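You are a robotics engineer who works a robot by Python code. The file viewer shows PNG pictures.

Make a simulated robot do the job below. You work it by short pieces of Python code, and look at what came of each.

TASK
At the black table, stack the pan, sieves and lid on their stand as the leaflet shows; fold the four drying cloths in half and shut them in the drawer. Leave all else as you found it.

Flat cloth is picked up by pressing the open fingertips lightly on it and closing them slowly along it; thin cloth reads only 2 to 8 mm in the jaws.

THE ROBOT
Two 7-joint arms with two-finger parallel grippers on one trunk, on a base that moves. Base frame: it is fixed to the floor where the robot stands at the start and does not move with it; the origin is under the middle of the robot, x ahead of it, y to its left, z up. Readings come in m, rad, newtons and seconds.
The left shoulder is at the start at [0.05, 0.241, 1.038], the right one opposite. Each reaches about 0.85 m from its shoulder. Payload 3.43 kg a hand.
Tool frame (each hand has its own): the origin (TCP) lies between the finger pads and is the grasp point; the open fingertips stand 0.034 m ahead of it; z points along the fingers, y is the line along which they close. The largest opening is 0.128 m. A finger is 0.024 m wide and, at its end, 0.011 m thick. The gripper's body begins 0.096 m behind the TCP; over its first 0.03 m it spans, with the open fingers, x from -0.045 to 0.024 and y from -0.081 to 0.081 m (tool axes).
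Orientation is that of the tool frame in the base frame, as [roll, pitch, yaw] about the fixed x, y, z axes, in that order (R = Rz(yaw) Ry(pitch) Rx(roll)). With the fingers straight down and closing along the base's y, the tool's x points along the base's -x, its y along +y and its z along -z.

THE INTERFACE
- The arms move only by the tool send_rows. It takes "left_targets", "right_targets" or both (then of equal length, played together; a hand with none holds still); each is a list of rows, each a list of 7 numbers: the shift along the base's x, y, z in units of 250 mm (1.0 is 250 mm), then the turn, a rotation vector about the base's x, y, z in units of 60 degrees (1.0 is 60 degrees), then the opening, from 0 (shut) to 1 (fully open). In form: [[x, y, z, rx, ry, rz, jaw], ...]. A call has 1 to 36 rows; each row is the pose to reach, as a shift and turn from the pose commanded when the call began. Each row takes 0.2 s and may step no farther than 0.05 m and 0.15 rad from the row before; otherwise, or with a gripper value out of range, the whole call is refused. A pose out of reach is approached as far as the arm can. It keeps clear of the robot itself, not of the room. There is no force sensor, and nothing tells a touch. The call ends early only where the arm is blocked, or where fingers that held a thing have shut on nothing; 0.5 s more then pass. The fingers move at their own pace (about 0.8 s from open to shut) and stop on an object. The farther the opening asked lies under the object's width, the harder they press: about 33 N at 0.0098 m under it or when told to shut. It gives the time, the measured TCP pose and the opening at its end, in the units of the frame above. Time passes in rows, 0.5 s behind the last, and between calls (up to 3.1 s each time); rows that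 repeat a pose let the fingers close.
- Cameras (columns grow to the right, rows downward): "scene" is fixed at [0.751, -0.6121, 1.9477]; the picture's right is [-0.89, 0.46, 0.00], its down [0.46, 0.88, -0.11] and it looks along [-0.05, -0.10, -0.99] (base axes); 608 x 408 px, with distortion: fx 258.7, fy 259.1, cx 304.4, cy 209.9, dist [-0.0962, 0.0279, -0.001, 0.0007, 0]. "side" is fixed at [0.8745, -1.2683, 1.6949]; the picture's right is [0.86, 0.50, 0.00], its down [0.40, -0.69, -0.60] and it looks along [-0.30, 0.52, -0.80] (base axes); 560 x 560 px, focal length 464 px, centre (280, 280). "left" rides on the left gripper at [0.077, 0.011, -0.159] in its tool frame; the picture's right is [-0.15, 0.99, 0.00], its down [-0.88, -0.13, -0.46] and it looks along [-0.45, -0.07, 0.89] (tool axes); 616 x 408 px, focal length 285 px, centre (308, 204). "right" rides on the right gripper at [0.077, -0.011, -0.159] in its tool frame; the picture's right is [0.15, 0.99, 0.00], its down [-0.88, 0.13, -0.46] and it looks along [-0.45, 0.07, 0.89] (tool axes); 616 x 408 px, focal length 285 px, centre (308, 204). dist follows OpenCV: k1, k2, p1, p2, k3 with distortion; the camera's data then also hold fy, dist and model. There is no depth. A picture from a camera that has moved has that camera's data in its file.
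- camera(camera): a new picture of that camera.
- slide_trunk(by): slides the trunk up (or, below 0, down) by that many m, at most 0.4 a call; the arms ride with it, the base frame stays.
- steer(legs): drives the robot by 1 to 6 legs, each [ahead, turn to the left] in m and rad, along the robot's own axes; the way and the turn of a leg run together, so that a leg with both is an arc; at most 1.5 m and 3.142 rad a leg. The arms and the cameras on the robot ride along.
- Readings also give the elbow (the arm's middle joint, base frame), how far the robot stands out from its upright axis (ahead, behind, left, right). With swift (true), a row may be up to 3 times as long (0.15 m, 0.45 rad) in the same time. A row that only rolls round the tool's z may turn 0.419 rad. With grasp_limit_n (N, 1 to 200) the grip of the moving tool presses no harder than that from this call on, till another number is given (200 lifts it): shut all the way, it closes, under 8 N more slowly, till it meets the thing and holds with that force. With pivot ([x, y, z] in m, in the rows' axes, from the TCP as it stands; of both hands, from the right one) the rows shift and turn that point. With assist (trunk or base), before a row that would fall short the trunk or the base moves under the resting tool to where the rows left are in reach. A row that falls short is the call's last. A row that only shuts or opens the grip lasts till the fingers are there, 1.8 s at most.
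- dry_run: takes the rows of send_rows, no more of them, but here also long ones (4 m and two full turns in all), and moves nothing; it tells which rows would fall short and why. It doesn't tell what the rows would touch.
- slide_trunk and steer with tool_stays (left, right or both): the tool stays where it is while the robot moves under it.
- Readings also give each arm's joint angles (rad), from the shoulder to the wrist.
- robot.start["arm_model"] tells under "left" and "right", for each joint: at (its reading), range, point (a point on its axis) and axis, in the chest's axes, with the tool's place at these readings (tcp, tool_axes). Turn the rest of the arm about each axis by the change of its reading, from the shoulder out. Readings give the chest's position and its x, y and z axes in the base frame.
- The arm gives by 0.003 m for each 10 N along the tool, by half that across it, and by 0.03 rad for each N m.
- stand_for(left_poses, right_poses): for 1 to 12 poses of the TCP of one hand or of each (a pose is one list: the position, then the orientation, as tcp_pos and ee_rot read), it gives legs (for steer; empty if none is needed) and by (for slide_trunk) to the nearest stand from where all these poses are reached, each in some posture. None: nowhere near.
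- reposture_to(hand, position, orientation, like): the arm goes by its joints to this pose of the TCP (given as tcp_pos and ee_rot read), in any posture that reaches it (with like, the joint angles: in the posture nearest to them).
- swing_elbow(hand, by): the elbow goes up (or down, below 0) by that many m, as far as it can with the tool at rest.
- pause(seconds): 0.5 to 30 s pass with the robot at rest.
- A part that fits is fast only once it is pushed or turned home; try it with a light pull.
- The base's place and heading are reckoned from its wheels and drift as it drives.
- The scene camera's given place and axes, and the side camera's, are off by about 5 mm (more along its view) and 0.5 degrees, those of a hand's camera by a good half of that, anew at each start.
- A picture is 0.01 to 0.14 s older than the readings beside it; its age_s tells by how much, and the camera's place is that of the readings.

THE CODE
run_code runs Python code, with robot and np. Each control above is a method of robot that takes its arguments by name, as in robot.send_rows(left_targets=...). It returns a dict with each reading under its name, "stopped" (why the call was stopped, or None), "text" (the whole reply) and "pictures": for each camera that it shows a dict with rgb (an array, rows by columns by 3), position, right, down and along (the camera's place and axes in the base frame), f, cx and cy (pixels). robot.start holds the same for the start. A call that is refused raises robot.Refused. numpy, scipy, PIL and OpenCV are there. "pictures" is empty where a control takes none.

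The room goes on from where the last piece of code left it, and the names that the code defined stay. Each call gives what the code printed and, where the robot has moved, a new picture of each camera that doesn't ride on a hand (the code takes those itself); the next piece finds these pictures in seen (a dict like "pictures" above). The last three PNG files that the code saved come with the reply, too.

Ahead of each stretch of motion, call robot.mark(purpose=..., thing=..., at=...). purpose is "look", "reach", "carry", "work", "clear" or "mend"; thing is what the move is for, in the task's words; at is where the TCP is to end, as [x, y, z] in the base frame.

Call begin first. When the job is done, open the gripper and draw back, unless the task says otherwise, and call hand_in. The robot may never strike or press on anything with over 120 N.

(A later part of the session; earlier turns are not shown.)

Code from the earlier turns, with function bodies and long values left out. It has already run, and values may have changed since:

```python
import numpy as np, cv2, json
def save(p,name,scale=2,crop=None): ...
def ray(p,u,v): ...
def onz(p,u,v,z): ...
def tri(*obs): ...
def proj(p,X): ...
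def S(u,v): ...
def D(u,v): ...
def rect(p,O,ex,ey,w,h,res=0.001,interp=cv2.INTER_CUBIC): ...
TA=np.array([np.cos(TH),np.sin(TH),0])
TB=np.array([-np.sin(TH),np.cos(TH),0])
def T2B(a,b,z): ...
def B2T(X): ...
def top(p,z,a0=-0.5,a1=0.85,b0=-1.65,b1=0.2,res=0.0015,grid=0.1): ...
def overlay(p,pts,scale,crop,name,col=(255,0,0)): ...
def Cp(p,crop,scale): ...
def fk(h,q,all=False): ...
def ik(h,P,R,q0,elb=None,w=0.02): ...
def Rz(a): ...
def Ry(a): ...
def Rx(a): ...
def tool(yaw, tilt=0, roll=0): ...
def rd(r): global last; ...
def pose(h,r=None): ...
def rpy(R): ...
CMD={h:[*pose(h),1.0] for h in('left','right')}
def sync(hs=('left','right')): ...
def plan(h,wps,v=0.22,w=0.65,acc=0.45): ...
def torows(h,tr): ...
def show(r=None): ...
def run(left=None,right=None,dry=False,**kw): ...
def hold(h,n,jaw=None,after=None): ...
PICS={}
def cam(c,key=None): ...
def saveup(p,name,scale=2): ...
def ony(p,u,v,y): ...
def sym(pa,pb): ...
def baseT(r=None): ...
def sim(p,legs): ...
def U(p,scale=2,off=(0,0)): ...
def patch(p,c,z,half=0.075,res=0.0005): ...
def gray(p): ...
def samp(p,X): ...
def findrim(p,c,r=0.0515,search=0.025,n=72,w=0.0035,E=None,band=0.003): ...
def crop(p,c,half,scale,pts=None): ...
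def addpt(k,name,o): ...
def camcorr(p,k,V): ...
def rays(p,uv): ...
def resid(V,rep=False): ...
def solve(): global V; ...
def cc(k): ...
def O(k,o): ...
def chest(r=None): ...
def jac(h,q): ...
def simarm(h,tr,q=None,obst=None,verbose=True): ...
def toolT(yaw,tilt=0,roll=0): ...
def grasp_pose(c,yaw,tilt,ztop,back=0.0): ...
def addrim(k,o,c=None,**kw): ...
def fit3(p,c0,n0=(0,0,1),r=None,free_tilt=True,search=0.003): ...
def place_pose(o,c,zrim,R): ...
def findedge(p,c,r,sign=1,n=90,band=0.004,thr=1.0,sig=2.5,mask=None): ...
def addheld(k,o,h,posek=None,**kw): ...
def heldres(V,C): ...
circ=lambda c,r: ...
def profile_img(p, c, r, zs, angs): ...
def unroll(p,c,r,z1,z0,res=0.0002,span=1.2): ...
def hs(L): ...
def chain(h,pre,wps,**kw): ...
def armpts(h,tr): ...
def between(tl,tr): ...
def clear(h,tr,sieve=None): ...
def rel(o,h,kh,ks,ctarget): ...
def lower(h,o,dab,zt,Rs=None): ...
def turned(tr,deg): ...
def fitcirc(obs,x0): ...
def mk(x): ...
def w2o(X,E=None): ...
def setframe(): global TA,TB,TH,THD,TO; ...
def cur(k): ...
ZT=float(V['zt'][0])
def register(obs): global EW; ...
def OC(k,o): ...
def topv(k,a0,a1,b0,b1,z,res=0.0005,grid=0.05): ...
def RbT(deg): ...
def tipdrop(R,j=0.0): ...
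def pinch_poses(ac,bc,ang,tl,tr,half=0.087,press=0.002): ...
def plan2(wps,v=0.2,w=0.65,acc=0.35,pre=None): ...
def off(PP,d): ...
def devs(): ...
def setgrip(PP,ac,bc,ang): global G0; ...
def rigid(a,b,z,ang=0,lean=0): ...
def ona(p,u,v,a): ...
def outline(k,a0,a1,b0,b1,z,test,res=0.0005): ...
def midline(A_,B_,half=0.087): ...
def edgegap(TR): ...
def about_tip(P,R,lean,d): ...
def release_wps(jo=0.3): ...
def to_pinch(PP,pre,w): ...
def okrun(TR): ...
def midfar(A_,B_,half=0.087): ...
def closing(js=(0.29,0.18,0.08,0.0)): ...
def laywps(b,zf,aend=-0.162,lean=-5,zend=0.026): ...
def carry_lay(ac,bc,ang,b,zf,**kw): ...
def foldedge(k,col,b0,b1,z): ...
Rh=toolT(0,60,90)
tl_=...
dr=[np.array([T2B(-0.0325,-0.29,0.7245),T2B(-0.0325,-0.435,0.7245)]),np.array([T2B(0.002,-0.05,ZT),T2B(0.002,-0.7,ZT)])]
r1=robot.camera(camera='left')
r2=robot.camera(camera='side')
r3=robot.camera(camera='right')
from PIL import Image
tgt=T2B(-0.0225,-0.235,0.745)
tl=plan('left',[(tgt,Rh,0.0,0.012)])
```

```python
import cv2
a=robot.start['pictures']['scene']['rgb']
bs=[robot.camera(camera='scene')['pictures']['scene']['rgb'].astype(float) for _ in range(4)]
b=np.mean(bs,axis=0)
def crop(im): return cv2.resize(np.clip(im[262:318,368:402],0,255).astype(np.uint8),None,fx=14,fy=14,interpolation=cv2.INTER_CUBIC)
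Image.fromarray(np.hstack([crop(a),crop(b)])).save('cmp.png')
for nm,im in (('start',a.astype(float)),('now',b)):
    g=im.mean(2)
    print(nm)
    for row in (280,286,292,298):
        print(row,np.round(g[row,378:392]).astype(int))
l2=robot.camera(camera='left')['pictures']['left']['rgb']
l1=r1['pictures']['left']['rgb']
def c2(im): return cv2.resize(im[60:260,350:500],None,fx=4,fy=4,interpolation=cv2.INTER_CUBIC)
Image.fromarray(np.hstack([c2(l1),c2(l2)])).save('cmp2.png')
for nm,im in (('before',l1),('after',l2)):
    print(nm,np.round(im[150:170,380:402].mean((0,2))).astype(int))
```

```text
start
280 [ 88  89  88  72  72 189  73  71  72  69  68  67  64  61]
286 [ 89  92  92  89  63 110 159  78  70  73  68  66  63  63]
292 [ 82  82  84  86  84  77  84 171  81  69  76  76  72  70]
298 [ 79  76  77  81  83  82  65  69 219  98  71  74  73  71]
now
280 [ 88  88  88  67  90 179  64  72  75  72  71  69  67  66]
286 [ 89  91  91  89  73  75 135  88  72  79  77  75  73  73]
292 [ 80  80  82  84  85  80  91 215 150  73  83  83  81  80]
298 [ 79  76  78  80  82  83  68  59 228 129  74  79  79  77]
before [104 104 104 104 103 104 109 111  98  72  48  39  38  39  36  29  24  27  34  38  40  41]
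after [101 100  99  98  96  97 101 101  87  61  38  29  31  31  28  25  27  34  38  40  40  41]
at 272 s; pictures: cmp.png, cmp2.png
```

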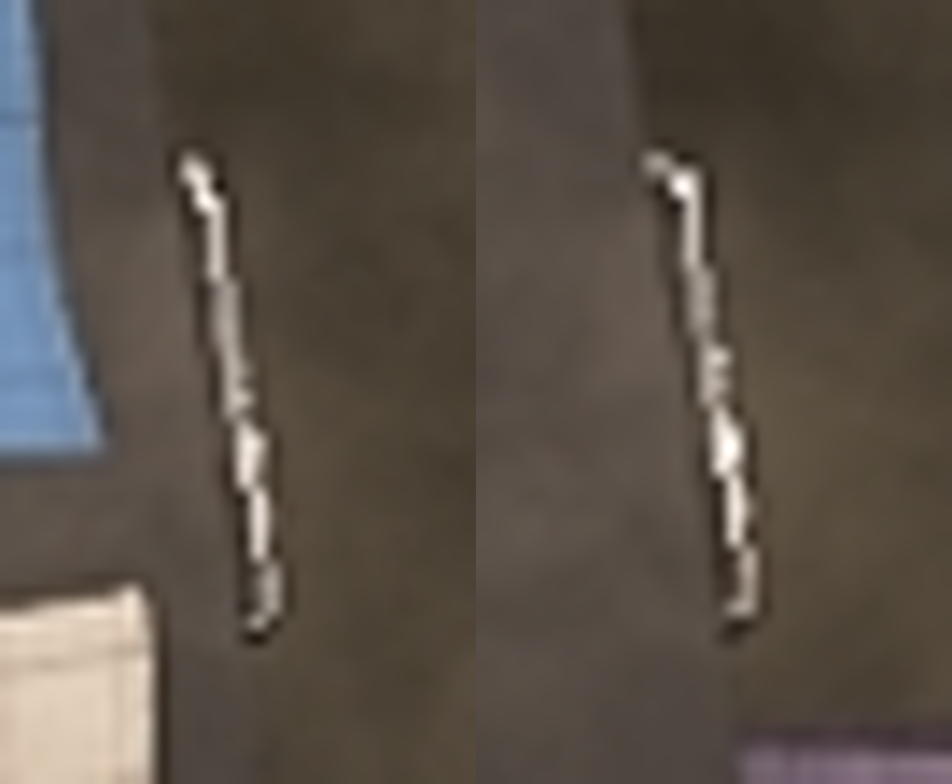

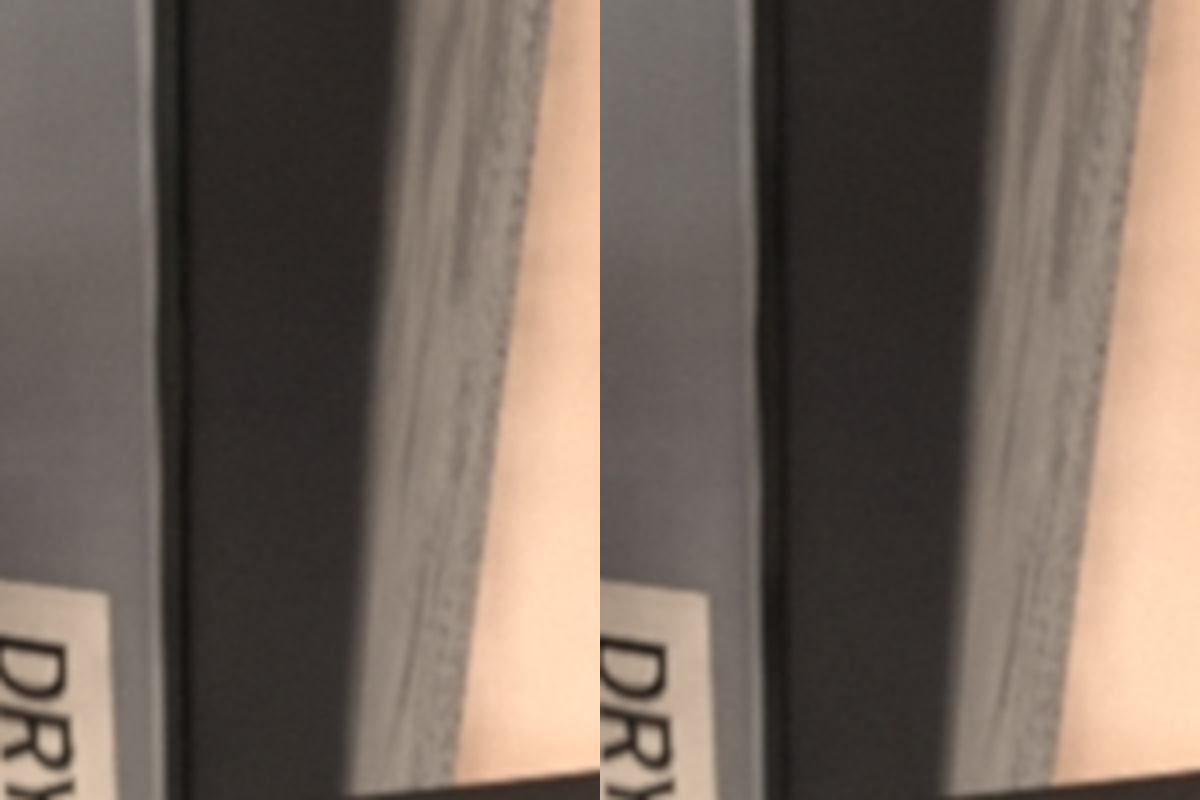

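```python
end=T2B(-0.19,-0.22,0.82)
robot.mark(purpose='clear',thing='drawer',at=[float(x) for x in end])
tl=plan('left',[(T2B(-0.06,-0.234,0.755),Rh,0.05,0.2),(end,Rh,1.0,0.2)])
n=len(tl)
p,R,j=CMD['right']
tr=[(p,R,j+(1-j)*min(1,(i+1)/(n-1))) for i in range(n)]
run(left=tl,right=tr,dry=True)
r=run(left=tl,right=tr)
devs(); show()
l3=robot.camera(camera='left')['pictures']['left']['rgb']
Image.fromarray(l3).resize((1232,816),Image.LANCZOS).save('l_end.png')
b=np.mean([robot.camera(camera='scene')['pictures']['scene']['rgb'].astype(float) for _ in range(3)],axis=0)
Image.fromarray(np.hstack([crop(a),crop(b)])).save('cmp.png')
s=robot.camera(camera='side')['pictures']['side']['rgb']; s0=robot.start['pictures']['side']['rgb']
Image.fromarray(np.hstack([s0,s])).resize((1680,840),Image.LANCZOS).save('s_cmp.png')
```

```text
7 rows; every row is in reach
left dev mm [ 0.3 -0.7 -0.4] gap 0.1277
right dev mm [-1.1  0.1  0. ] gap 0.1277
left T [-0.1897 -0.2207  0.8196] rot [120.   -0.2  71.8] gap 0.1277 elbowT [-0.451  0.053  1.047] q [ 1.18  0.6  -1.85  1.9  -0.02 -1.29  0.23]
right T [-0.4138 -0.4963  0.9299] rot [ 180.     8.3 -107.8] gap 0.1277 elbowT [-0.491 -0.818  1.204] q [ 1.85  0.9  -1.83  2.3   1.7  -1.29 -0.21]
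t 274.1 stopped None base [-0.1429, 0.0282, -0.315] chest [-0.144, 0.0275, 1.1523]
at 274 s; pictures: scene, side, l_end.png, cmp.png, s_cmp.png
```

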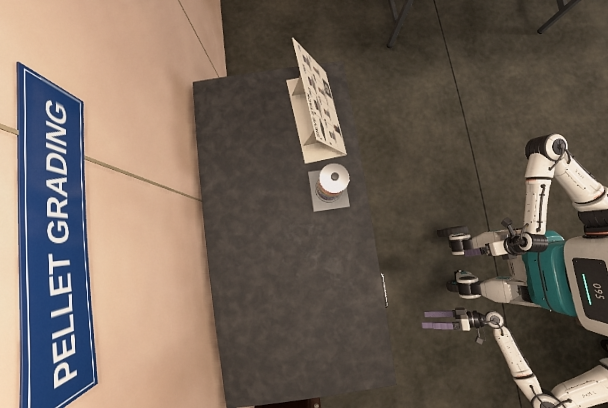

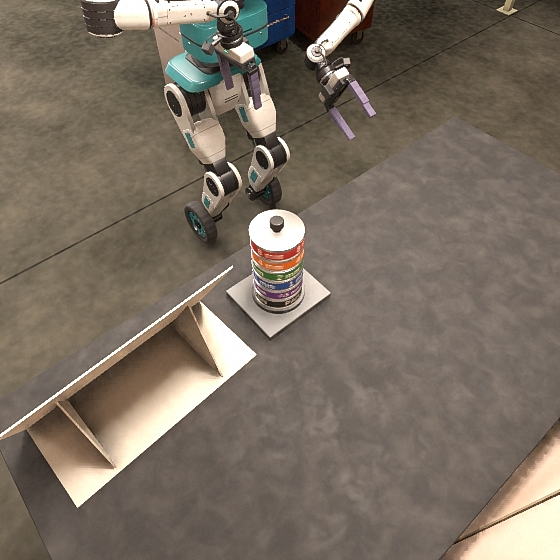

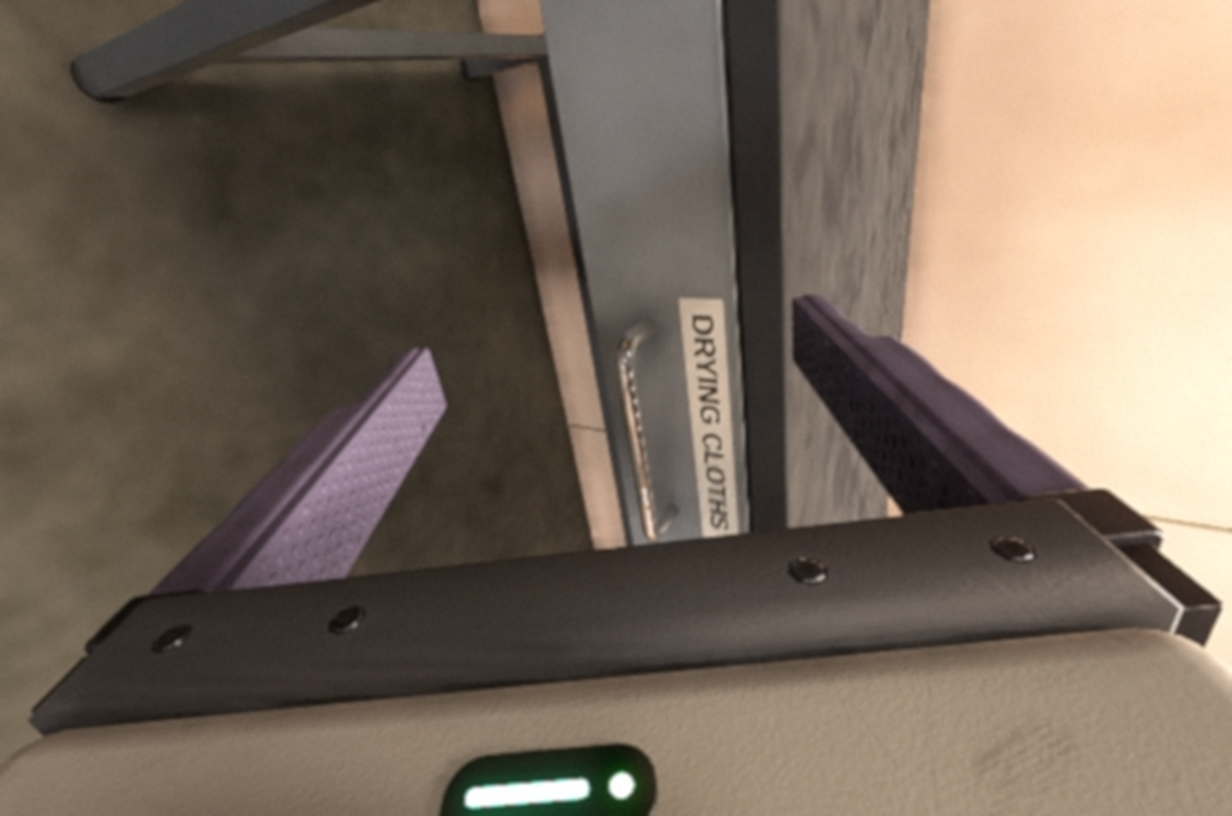

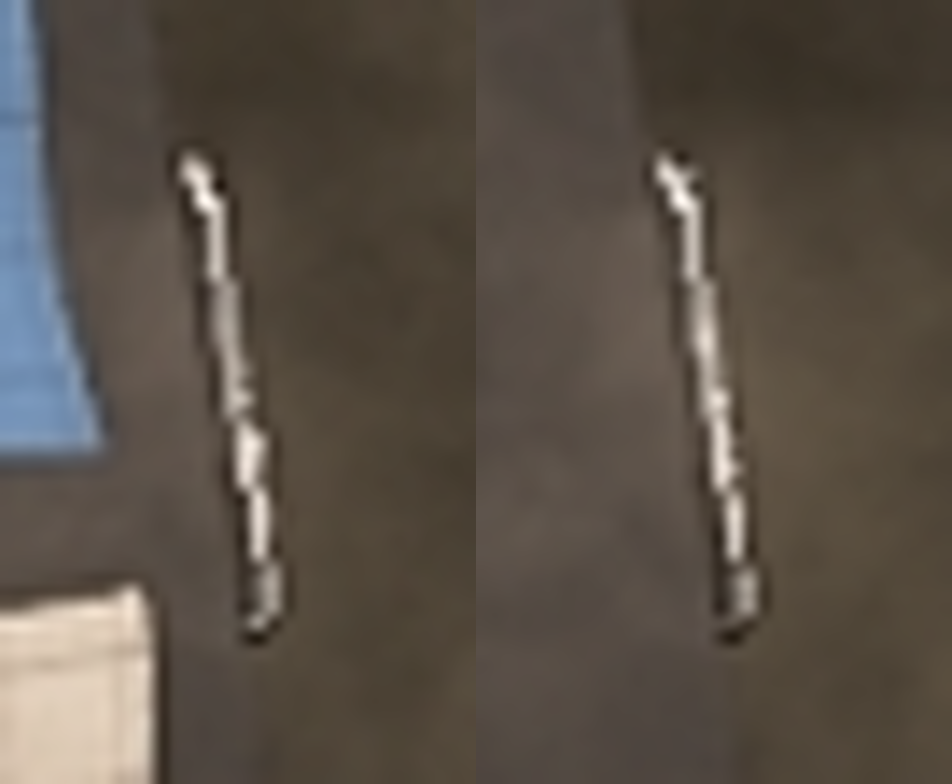

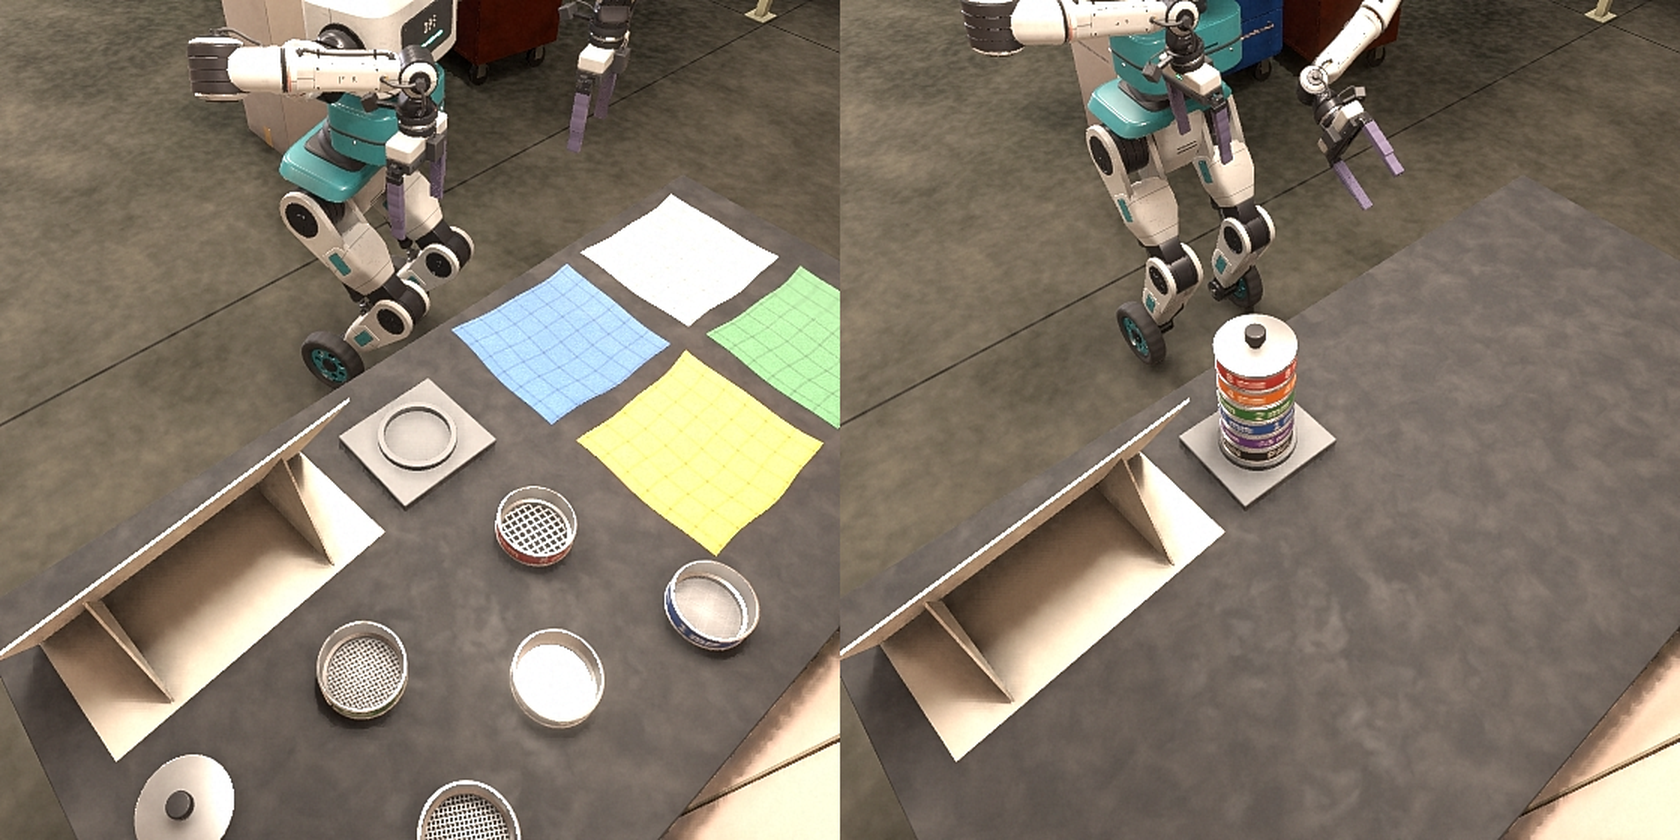

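Request:
hand_in()

```text
Handed in.
```

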